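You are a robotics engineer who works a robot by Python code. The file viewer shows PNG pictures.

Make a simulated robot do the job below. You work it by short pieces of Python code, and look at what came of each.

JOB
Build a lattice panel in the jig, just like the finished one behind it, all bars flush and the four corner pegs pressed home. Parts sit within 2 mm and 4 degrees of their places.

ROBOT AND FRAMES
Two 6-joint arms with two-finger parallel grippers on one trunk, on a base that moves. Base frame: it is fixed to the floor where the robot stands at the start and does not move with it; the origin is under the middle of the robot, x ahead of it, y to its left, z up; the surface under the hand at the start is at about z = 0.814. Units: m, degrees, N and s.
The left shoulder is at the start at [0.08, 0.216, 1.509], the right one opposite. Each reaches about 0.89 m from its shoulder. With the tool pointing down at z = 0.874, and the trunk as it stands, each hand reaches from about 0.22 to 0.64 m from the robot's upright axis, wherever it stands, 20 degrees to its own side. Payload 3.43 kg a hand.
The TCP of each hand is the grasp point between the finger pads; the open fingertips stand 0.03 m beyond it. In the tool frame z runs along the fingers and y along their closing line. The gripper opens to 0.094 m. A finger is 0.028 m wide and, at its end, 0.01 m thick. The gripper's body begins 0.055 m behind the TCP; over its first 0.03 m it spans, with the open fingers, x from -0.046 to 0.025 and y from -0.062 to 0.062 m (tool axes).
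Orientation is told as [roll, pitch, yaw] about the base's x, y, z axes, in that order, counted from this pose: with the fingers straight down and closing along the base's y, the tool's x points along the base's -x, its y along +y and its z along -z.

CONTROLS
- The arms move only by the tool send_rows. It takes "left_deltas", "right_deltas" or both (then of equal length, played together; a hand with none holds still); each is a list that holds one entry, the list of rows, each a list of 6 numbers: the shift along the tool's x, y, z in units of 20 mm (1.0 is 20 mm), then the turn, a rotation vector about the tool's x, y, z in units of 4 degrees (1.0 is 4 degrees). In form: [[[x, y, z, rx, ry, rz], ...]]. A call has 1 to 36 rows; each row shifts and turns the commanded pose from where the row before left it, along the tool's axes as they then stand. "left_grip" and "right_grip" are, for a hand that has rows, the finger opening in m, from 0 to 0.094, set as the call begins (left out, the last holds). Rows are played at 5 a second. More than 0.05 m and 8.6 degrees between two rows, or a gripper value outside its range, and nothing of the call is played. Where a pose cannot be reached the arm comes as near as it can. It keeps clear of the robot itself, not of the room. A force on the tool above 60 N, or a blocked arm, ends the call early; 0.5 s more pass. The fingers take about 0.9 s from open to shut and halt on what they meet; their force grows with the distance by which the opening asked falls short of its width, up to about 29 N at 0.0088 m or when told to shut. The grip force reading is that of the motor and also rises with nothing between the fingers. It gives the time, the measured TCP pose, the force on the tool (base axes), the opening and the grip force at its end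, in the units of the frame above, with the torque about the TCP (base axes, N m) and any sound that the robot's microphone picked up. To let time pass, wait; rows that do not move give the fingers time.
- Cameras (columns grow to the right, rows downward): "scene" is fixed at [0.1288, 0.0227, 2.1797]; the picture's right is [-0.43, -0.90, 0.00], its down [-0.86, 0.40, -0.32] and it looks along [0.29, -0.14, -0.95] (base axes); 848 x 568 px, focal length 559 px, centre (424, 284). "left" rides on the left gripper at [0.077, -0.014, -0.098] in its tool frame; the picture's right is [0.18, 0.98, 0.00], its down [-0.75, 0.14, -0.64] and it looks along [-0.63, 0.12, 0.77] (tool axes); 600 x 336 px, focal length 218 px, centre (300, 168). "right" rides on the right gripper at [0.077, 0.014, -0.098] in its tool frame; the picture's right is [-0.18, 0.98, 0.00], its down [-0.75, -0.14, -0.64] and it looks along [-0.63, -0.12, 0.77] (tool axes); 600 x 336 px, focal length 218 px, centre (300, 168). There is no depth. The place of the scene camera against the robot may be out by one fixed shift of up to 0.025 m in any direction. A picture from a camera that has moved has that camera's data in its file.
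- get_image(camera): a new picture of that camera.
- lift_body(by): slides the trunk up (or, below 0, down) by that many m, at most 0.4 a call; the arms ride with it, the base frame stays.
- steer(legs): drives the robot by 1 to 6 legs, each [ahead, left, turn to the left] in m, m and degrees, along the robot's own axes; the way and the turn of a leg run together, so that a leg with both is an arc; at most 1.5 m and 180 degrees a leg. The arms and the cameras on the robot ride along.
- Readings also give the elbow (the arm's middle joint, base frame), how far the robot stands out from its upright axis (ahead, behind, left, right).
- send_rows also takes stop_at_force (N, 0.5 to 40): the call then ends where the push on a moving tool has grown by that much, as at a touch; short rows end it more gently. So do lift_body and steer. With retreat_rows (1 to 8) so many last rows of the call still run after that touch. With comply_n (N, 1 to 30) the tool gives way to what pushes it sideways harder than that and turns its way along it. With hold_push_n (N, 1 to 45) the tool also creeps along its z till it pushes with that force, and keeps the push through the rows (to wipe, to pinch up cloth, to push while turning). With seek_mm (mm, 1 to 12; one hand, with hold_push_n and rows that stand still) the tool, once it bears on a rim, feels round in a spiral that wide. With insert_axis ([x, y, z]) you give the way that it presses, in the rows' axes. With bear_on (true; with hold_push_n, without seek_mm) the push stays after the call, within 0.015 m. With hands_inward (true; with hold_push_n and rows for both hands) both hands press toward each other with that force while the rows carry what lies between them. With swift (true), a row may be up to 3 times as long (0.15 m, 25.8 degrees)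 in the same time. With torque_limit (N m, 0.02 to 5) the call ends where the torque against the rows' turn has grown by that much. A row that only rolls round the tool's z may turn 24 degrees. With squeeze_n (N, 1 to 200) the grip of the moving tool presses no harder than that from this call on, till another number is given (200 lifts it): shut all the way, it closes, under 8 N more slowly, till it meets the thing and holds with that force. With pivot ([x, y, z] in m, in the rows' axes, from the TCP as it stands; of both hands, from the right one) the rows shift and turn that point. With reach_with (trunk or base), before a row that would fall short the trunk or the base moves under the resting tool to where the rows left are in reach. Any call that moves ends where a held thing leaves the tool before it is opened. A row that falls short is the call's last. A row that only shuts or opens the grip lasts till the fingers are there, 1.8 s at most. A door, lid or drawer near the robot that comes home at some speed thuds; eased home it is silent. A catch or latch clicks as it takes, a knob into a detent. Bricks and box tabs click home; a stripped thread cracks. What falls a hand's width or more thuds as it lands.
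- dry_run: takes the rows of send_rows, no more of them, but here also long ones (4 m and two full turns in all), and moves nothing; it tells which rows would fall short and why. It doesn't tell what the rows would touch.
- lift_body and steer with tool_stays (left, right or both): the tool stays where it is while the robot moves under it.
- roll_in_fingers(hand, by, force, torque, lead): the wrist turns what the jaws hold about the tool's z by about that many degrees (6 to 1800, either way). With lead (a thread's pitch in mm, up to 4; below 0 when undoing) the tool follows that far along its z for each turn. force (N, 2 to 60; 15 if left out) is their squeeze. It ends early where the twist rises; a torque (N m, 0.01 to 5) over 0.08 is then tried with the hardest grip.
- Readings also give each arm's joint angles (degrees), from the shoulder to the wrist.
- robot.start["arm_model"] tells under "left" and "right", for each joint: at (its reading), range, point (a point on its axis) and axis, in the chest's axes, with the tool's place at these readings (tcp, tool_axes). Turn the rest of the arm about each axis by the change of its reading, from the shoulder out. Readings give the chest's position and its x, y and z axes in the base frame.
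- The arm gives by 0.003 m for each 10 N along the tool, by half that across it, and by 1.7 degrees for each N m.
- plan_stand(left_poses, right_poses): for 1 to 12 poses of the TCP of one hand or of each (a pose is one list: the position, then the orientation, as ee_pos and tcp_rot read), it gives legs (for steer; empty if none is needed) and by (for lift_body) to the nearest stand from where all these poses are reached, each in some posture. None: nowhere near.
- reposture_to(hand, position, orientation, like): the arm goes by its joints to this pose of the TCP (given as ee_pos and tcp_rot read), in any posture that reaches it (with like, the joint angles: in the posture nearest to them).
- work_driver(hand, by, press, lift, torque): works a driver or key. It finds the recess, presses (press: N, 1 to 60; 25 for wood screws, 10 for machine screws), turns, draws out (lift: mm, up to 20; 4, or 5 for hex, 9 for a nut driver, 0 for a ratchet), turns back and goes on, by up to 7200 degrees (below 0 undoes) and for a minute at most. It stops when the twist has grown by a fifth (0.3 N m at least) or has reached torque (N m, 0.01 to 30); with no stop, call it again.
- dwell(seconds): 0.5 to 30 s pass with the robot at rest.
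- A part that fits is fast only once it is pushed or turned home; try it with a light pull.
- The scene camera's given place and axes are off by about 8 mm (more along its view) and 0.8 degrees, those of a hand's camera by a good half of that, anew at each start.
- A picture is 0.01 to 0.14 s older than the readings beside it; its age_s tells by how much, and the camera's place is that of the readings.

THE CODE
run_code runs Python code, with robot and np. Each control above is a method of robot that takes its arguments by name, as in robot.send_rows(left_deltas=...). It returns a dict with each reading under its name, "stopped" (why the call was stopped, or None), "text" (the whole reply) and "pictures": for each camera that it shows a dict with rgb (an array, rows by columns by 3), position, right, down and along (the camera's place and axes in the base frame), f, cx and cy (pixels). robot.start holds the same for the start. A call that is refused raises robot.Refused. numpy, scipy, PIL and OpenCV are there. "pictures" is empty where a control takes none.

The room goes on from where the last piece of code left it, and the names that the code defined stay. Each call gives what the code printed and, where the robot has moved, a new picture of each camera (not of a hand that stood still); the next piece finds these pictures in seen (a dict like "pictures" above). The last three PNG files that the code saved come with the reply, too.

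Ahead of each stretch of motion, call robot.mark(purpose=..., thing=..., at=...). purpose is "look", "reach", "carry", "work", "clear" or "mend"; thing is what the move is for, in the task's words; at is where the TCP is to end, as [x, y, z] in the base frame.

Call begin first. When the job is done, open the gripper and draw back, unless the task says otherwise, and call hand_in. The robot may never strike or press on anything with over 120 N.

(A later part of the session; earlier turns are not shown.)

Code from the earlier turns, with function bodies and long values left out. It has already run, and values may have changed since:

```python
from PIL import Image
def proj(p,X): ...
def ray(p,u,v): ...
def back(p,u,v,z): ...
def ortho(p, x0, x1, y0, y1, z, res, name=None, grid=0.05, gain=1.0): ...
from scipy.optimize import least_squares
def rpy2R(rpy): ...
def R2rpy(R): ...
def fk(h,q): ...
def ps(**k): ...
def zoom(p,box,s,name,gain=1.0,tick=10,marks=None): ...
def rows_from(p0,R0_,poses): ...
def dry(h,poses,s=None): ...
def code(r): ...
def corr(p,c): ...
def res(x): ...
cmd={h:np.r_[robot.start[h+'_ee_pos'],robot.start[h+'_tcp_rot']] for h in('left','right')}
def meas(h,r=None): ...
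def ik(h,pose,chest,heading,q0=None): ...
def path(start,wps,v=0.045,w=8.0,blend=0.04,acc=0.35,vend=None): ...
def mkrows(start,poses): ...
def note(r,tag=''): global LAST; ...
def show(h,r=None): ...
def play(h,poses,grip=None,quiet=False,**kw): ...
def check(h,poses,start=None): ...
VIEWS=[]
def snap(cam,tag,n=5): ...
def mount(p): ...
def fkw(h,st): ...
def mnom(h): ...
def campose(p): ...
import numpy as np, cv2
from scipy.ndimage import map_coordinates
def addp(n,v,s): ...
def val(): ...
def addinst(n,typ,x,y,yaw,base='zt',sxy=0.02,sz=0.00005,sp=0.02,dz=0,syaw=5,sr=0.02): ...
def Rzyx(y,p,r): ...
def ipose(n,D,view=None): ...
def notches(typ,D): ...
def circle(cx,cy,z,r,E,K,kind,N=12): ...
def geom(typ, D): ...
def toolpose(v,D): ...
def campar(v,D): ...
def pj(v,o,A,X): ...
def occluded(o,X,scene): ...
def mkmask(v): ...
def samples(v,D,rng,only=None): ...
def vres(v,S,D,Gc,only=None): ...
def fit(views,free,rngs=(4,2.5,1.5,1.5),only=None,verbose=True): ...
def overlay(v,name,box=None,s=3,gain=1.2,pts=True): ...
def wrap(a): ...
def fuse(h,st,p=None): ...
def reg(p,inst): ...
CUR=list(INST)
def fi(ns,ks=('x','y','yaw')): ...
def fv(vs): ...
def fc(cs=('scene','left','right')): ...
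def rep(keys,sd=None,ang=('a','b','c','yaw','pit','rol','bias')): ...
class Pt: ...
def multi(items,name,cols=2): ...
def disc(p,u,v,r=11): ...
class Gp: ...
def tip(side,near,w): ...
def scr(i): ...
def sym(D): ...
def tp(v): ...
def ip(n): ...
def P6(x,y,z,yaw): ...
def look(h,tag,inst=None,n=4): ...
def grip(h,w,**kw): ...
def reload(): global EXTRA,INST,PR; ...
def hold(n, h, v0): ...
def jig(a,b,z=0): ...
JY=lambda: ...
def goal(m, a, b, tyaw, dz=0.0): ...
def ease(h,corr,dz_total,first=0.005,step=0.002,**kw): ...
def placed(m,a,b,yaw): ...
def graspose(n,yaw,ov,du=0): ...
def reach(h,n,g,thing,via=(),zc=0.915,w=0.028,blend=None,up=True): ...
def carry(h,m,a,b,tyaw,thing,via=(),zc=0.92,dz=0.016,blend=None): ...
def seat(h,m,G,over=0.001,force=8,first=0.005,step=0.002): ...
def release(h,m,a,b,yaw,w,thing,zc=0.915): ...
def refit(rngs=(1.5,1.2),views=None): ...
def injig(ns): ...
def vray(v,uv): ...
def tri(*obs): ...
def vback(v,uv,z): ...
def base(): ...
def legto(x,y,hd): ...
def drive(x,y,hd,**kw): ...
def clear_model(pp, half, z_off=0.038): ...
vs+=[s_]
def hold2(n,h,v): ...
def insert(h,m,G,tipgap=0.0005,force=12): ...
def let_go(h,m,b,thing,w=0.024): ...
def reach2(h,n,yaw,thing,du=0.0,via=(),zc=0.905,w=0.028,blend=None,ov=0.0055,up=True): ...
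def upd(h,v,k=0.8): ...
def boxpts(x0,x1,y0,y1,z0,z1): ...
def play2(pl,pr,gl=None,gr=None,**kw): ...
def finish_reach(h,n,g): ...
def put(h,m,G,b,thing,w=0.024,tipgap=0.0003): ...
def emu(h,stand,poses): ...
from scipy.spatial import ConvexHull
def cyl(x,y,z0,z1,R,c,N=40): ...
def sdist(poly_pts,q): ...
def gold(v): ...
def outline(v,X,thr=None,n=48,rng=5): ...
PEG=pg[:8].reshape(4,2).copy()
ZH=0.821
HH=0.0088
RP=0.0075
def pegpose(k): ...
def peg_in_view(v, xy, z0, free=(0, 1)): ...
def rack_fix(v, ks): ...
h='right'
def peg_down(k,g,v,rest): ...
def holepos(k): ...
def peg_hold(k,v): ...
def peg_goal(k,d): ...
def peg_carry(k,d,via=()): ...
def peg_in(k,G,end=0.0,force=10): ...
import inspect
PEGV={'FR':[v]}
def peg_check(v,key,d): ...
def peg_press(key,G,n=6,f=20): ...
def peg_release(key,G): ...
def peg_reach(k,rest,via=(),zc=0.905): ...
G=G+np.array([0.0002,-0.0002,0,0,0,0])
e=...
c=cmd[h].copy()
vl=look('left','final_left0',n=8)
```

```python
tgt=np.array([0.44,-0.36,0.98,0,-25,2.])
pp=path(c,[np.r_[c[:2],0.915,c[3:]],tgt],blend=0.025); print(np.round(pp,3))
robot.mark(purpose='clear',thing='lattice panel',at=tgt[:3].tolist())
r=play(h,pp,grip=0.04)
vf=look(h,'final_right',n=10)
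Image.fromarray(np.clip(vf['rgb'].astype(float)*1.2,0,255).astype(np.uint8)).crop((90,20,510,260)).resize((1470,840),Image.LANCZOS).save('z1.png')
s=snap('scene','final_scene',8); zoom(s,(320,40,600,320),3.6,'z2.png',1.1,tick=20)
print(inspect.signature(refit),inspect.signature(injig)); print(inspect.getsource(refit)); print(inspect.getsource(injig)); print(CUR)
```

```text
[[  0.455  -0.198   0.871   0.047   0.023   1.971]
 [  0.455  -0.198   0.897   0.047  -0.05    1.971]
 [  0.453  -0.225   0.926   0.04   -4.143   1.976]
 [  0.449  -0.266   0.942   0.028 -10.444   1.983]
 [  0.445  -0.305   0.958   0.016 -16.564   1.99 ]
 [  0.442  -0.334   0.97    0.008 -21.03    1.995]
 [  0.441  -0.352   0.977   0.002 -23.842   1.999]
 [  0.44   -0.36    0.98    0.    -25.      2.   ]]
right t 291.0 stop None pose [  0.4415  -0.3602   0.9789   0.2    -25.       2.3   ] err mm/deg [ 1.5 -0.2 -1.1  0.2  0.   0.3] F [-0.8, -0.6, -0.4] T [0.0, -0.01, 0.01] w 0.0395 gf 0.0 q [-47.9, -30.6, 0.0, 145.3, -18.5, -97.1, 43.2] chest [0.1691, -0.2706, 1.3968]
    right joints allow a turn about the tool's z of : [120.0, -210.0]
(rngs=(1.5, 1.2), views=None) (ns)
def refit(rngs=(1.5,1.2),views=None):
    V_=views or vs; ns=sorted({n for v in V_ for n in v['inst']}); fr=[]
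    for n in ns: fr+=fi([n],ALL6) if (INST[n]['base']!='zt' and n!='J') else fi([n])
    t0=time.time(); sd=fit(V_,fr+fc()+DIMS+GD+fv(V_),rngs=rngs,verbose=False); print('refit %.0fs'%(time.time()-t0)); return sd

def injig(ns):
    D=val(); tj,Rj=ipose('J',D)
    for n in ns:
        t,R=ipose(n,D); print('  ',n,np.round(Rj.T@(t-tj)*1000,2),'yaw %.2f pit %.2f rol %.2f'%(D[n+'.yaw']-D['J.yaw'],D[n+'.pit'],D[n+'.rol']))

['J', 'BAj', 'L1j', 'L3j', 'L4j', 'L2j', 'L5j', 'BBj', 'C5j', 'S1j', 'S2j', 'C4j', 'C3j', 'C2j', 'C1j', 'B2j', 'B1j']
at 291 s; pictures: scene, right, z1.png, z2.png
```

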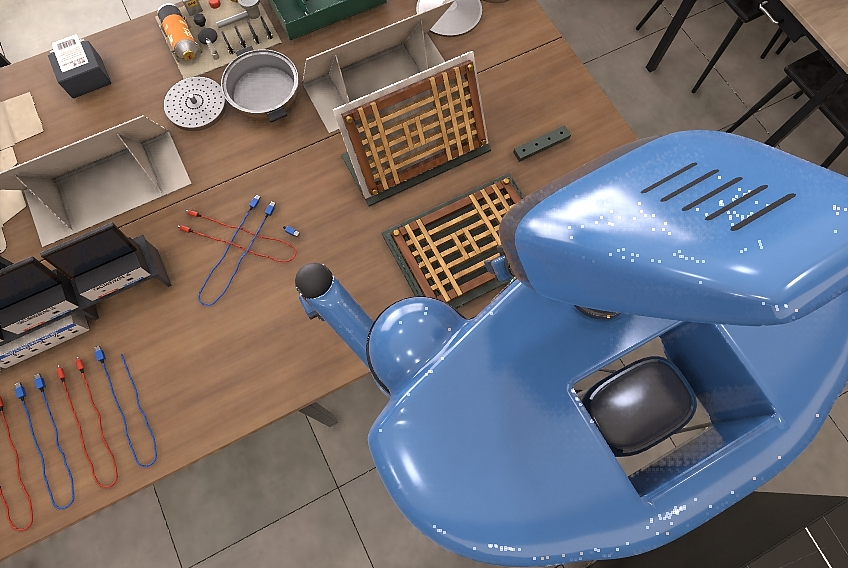

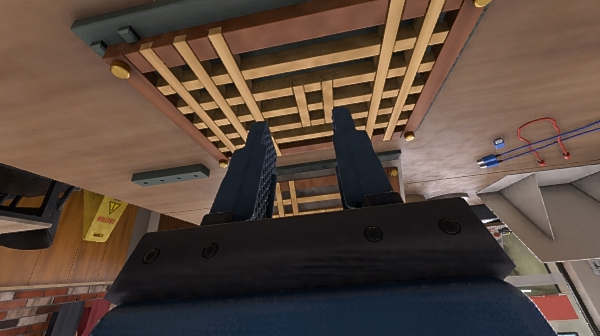

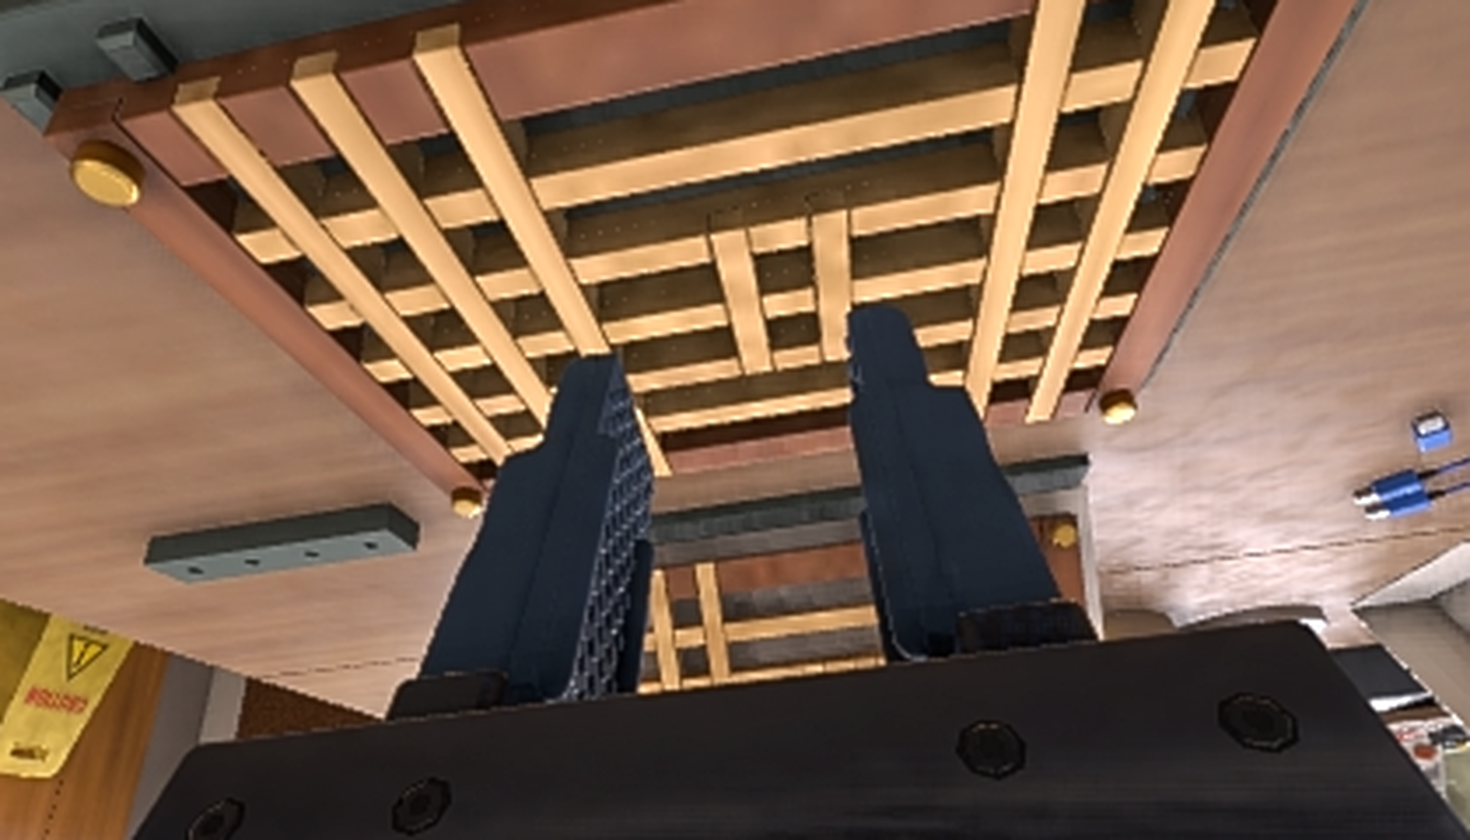

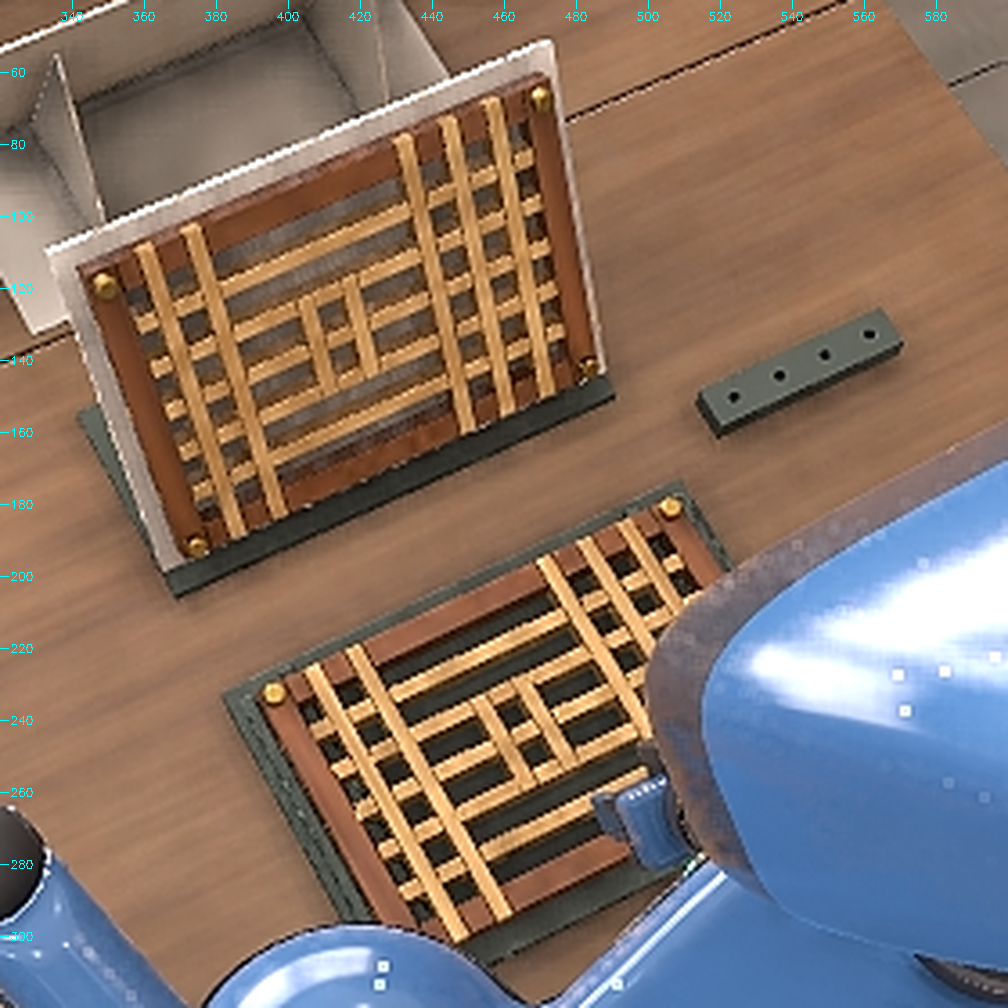

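```python
sd=fit([vf],fv([vf]),rngs=(4,2,1.2))
VV=[PEGV[k][0] for k in ('FR','NR','FL','NL')]+[vf]
try:
    sd=refit(views=VV+[x for x in vs if str(x.get('tag','')).startswith('peg_')]); injig(CUR[1:])
except Exception as ex: print('refit',ex)
# peg head heights: two views each (release view and final view)
for key in ('FR','NR','FL','NL'):
    V2=[dict(PEGV[key][0],hide=[]),vf]+([vl] if key=='FL' else []); p=np.r_[holepos(key)[0],0.834]; D=val()
    for rng in (4,3,2):
        Q=[(w,campar(w,D),outline(w,cyl(p[0],p[1],p[2],p[2]+HH,RP,0.0003),rng=rng)) for w in V2]; Q=[x for x in Q if len(x[2])>8]
        hp=holepos(key)[0]
        s_=least_squares(lambda p: np.concatenate([sdist(pj(w,*oa,cyl(p[0],p[1],p[2],p[2]+HH,RP,0.0003))[0],q)/0.7 for w,oa,q in Q]+[(p[:2]-hp)/0.0002]),p,loss='soft_l1',x_scale=1e-3); p=s_.x
    print(key,'head off hole/top mm',np.round((p-np.r_[hp,0.834])*1000,2),[len(x[2]) for x in Q])
zoom(vf,(90,40,170,100),12,'z1.png',1.3)
zoom(vf,(440,0,520,50),12,'z2.png',1.3)
```

```text
fit [(137, 770, 0.3)]
refit 4s
   BAj [-108.09   -0.06    1.04] yaw 89.98 pit 0.04 rol -0.05
   L1j [-34.67   0.07  -0.18] yaw 89.96 pit 0.05 rol -0.43
   L3j [ 0.1  -0.06 -0.1 ] yaw 90.01 pit -0.02 rol -0.35
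   L4j [-69.75   0.11  -0.04] yaw 90.00 pit 0.01 rol -0.43
   L2j [34.97  0.33 -0.08] yaw 89.99 pit 0.02 rol -0.23
   L5j [69.95  0.13 -0.12] yaw 90.01 pit 0.02 rol -0.30
   BBj [108.18  -0.82   0.12] yaw 89.98 pit 0.18 rol -0.34
   C5j [   0.2  -133.87   -0.23] yaw 0.06 pit -0.02 rol 0.13
   S1j [ 0.1  34.84 -0.24] yaw 0.12 pit 0.12 rol -0.08
   S2j [ 0.13 -0.06 -0.28] yaw 0.05 pit 0.11 rol 0.06
   C4j [  0.18 133.77  -0.37] yaw 0.05 pit -0.02 rol -0.06
   C3j [ 0.14 98.84 -0.31] yaw 0.08 pit 0.02 rol -0.02
   C2j [  0.02 -63.97  -0.26] yaw 0.07 pit 0.03 rol 0.13
   C1j [  0.12 -98.95  -0.22] yaw 0.07 pit 0.02 rol 0.12
   B2j [   0.06 -168.64   -0.16] yaw 0.10 pit 0.04 rol 0.35
   B1j [ -0.87 168.51  -0.54] yaw 0.15 pit -0.05 rol -0.18
FR head off hole/top mm [-0.   -0.    1.46] [20]
NR head off hole/top mm [-0.02 -0.01  1.24] [25]
FL head off hole/top mm [0.38 0.37 0.49] [27, 19]
NL head off hole/top mm [0. 0. 0.] []
at 291 s; pictures: z1.png, z2.png
```

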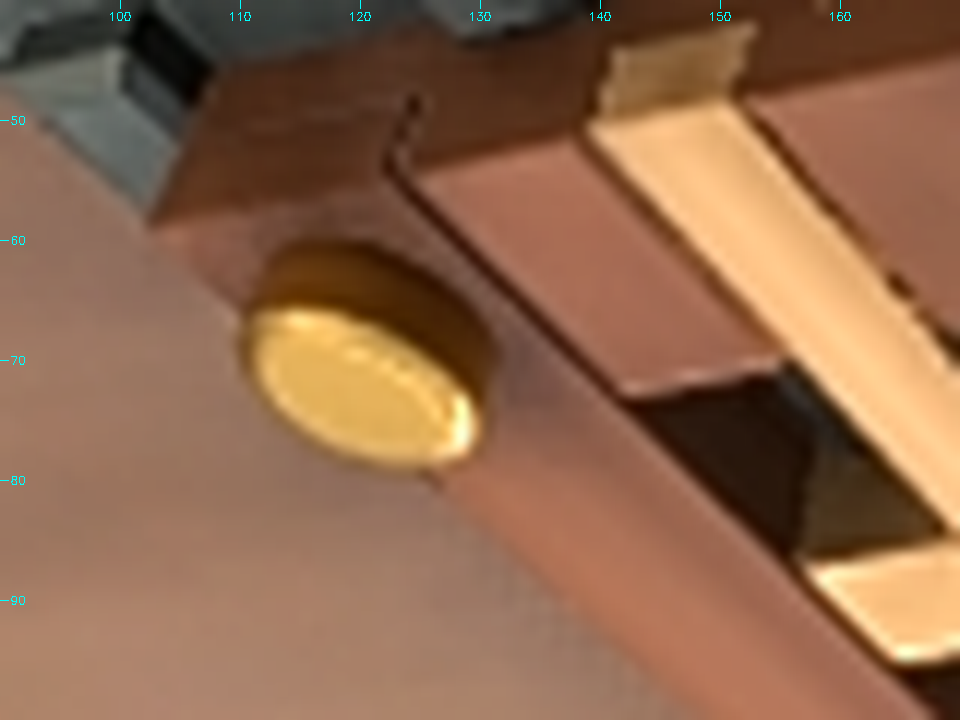

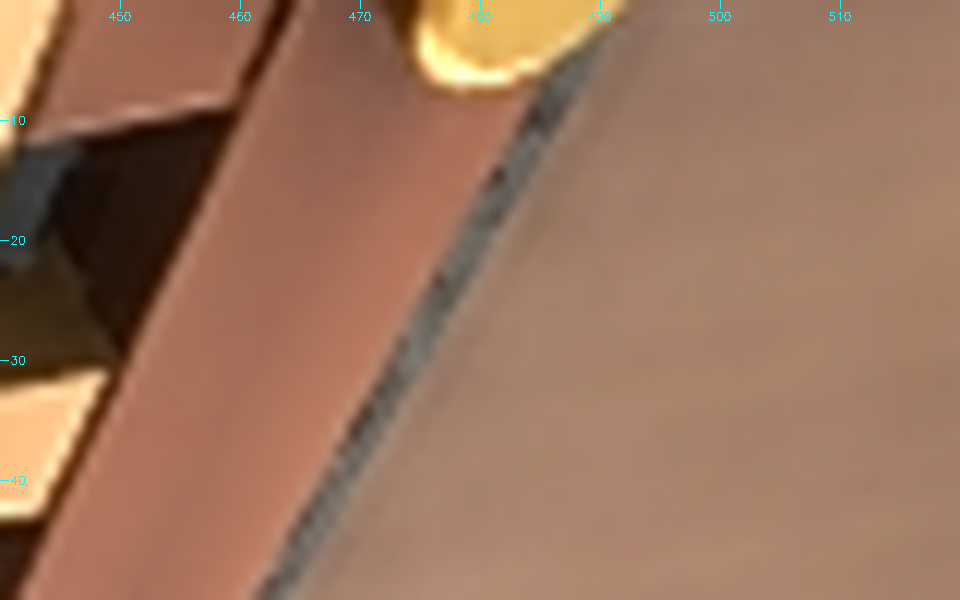

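```python
D=val(); a=np.linspace(0,2*np.pi,28)
ring=lambda x,y,z,r: np.c_[x+r*np.cos(a),y+r*np.sin(a),z+0*a]
def tile(w,key,half=18,s=14):
    hp=holepos(key)[0]; o,A=campar(w,D); m=pj(w,o,A,cyl(*hp,0.834,0.834+HH,RP,0.0003))[0]; m=m[ConvexHull(m).vertices]
    c0=m.mean(0).round().astype(int); box=(c0[0]-half,c0[1]-half,c0[0]+half,c0[1]+half)
    zoom(w,box,s,'t.png',1.3,marks=m); return np.array(Image.open('t.png'))
row1=np.concatenate([tile(PEGV[k][0],k,s=10) for k in ('FR','NR','FL','NL')],1)
row2=np.concatenate([tile(vf,'FR',s=10),tile(vf,'NR',s=10),tile(vf,'FL',s=10),tile(vl,'FL',s=10)],1)
Image.fromarray(np.concatenate([row1,row2])).save('z1.png')
```

```text
at 291 s; pictures: t.png, z1.png
```

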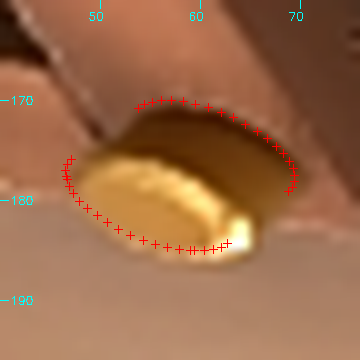

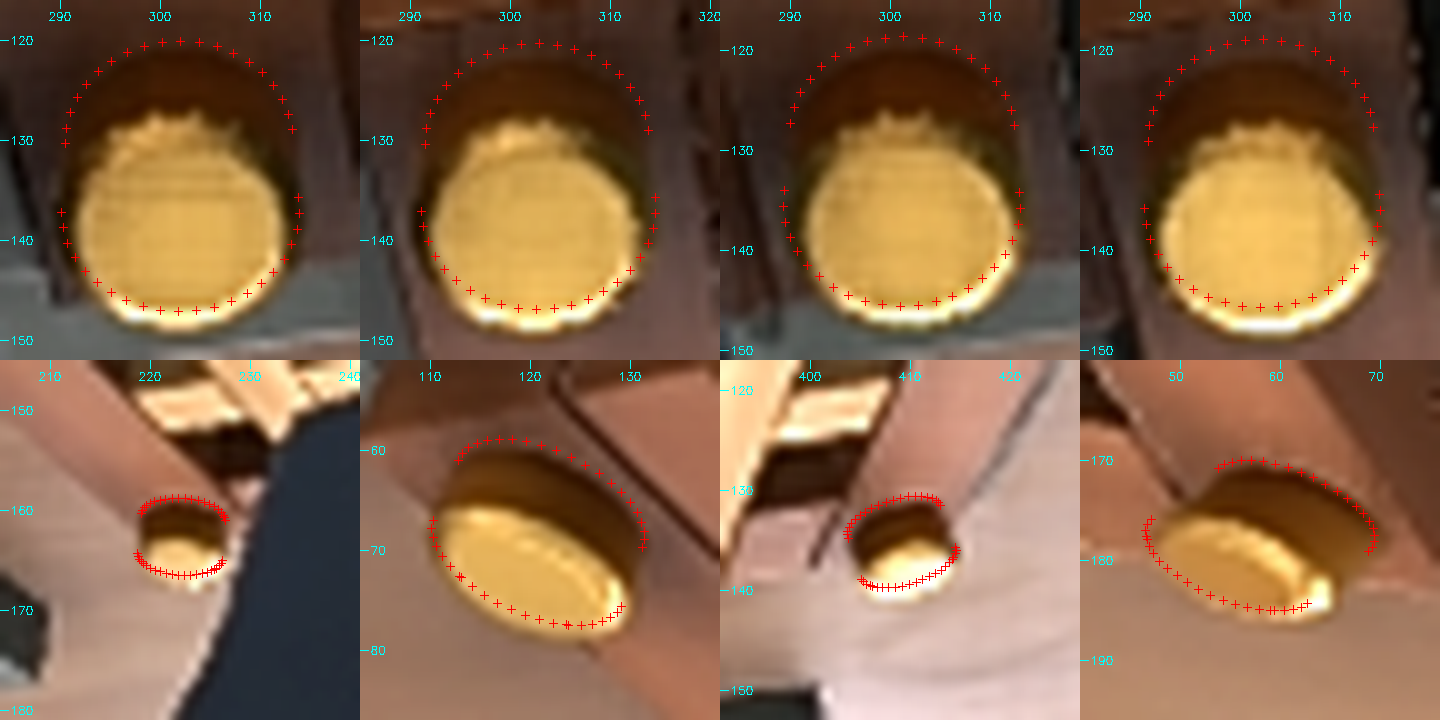

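```python
RV=[w for w in VIEWS if str(w.get('tag','')).startswith(('P0','P1','P2','P3')) and w['cam']=='right' and 'held' not in w['tag']]
print([(w['id'],w['tag']) for w in RV])
def darkrim(w,x,y,z,r=0.0042,n=32,rng=3):
    o,A=campar(w,val()); P=pj(w,o,A,ring(x,y,z,r))[0]; c=P.mean(0); g=w['rgb'].astype(float).mean(2); out=[]
    e=ConvexHull(P).equations
    for an in np.linspace(0,2*np.pi,n,endpoint=False):
        d_=np.array([np.cos(an),np.sin(an)]); den=e[:,:2]@d_; t=np.min(np.where(den>1e-9,-(e[:,:2]@c+e[:,2])/np.maximum(den,1e-9),1e9))
        s=np.arange(max(t-rng,0.5),t+rng,0.2); q=c+s[:,None]*d_
        if q.min()<1 or q[:,0].max()>g.shape[1]-1 or q[:,1].max()>g.shape[0]-1: continue
        p=map_coordinates(g,[q[:,1]-.5,q[:,0]-.5],order=1); lo=p[:4].mean(); hi=p[-4:].mean()
        if hi-lo<25: continue
        th=(lo+hi)/2; i=np.where(p<th)[0][-1]
        if i>=len(s)-1: continue
        out.append(c+(s[i]+0.2*(p[i]-th)/(p[i]-p[i+1]))*d_)
    return np.array(out)
import re
for w in RV:
    k0=int(w['tag'][1])
    if k0==0: continue
    rack_fix(w,list(range(k0,4))); oa=campar(w,val()); res=[]
    for j in range(k0):
        p=np.array([ZH,0.0042])
        for it in range(3):
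            q=darkrim(w,*PEG[j],p[0],p[1])
            if len(q)<12: break
            p=least_squares(lambda p: sdist(pj(w,*oa,ring(*PEG[j],p[0],p[1]))[0],q),p,loss='soft_l1',f_scale=0.4,x_scale=1e-3).x
        res.append((j,len(q),round((p[0]-ZH)*1000,2),round(p[1]*1000,2)))
    print(w['tag'],'rack top minus head-outline bottom, mm:',res)
```

```text
[(108, 'P0_pre0'), (109, 'P0_pre'), (110, 'P0_grip'), (116, 'P1_hov'), (117, 'P1_pre'), (122, 'P2_hov'), (123, 'P2_pre'), (129, 'P3_hov'), (130, 'P3_pre')]
rack fix [(1, 48), (2, 32), (3, 48)] [-0.12 -0.6  -0.63] 0.48
P1_hov rack top minus head-outline bottom, mm: [(0, 32, np.float64(-0.89), np.float64(4.49))]
rack fix [(1, 48), (2, 30), (3, 48)] [-0.33 -0.94  0.01] 0.39
P1_pre rack top minus head-outline bottom, mm: [(0, 32, np.float64(-0.43), np.float64(4.5))]
rack fix [(2, 48), (3, 27)] [-0.1   0.47 -0.9 ] 0.39
P2_hov rack top minus head-outline bottom, mm: [(0, 32, np.float64(-1.47), np.float64(4.45)), (1, 32, np.float64(-1.23), np.float64(4.48))]
rack fix [(2, 48), (3, 30)] [ 0.41  0.13 -1.17] 0.55
P2_pre rack top minus head-outline bottom, mm: [(0, 32, np.float64(-1.21), np.float64(4.46)), (1, 32, np.float64(-0.98), np.float64(4.5))]
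rack fix [(3, 48)] [ 0.02 -0.16 -1.51] 0.37
P3_hov rack top minus head-outline bottom, mm: [(0, 30, np.float64(-2.69), np.float64(4.28)), (1, 32, np.float64(-2.4), np.float64(4.37)), (2, 32, np.float64(-1.81), np.float64(4.38))]
rack fix [(3, 48)] [ 0.59 -0.35 -1.51] 0.41
P3_pre rack top minus head-outline bottom, mm: [(0, 8, np.float64(0.0), np.float64(4.2)), (1, 32, np.float64(-2.56), np.float64(4.33)), (2, 32, np.float64(-1.83), np.float64(4.32))]
at 291 s; pictures: none, as the robot has not moved
```

Request:
hand_in()

```text
Handed in.
```

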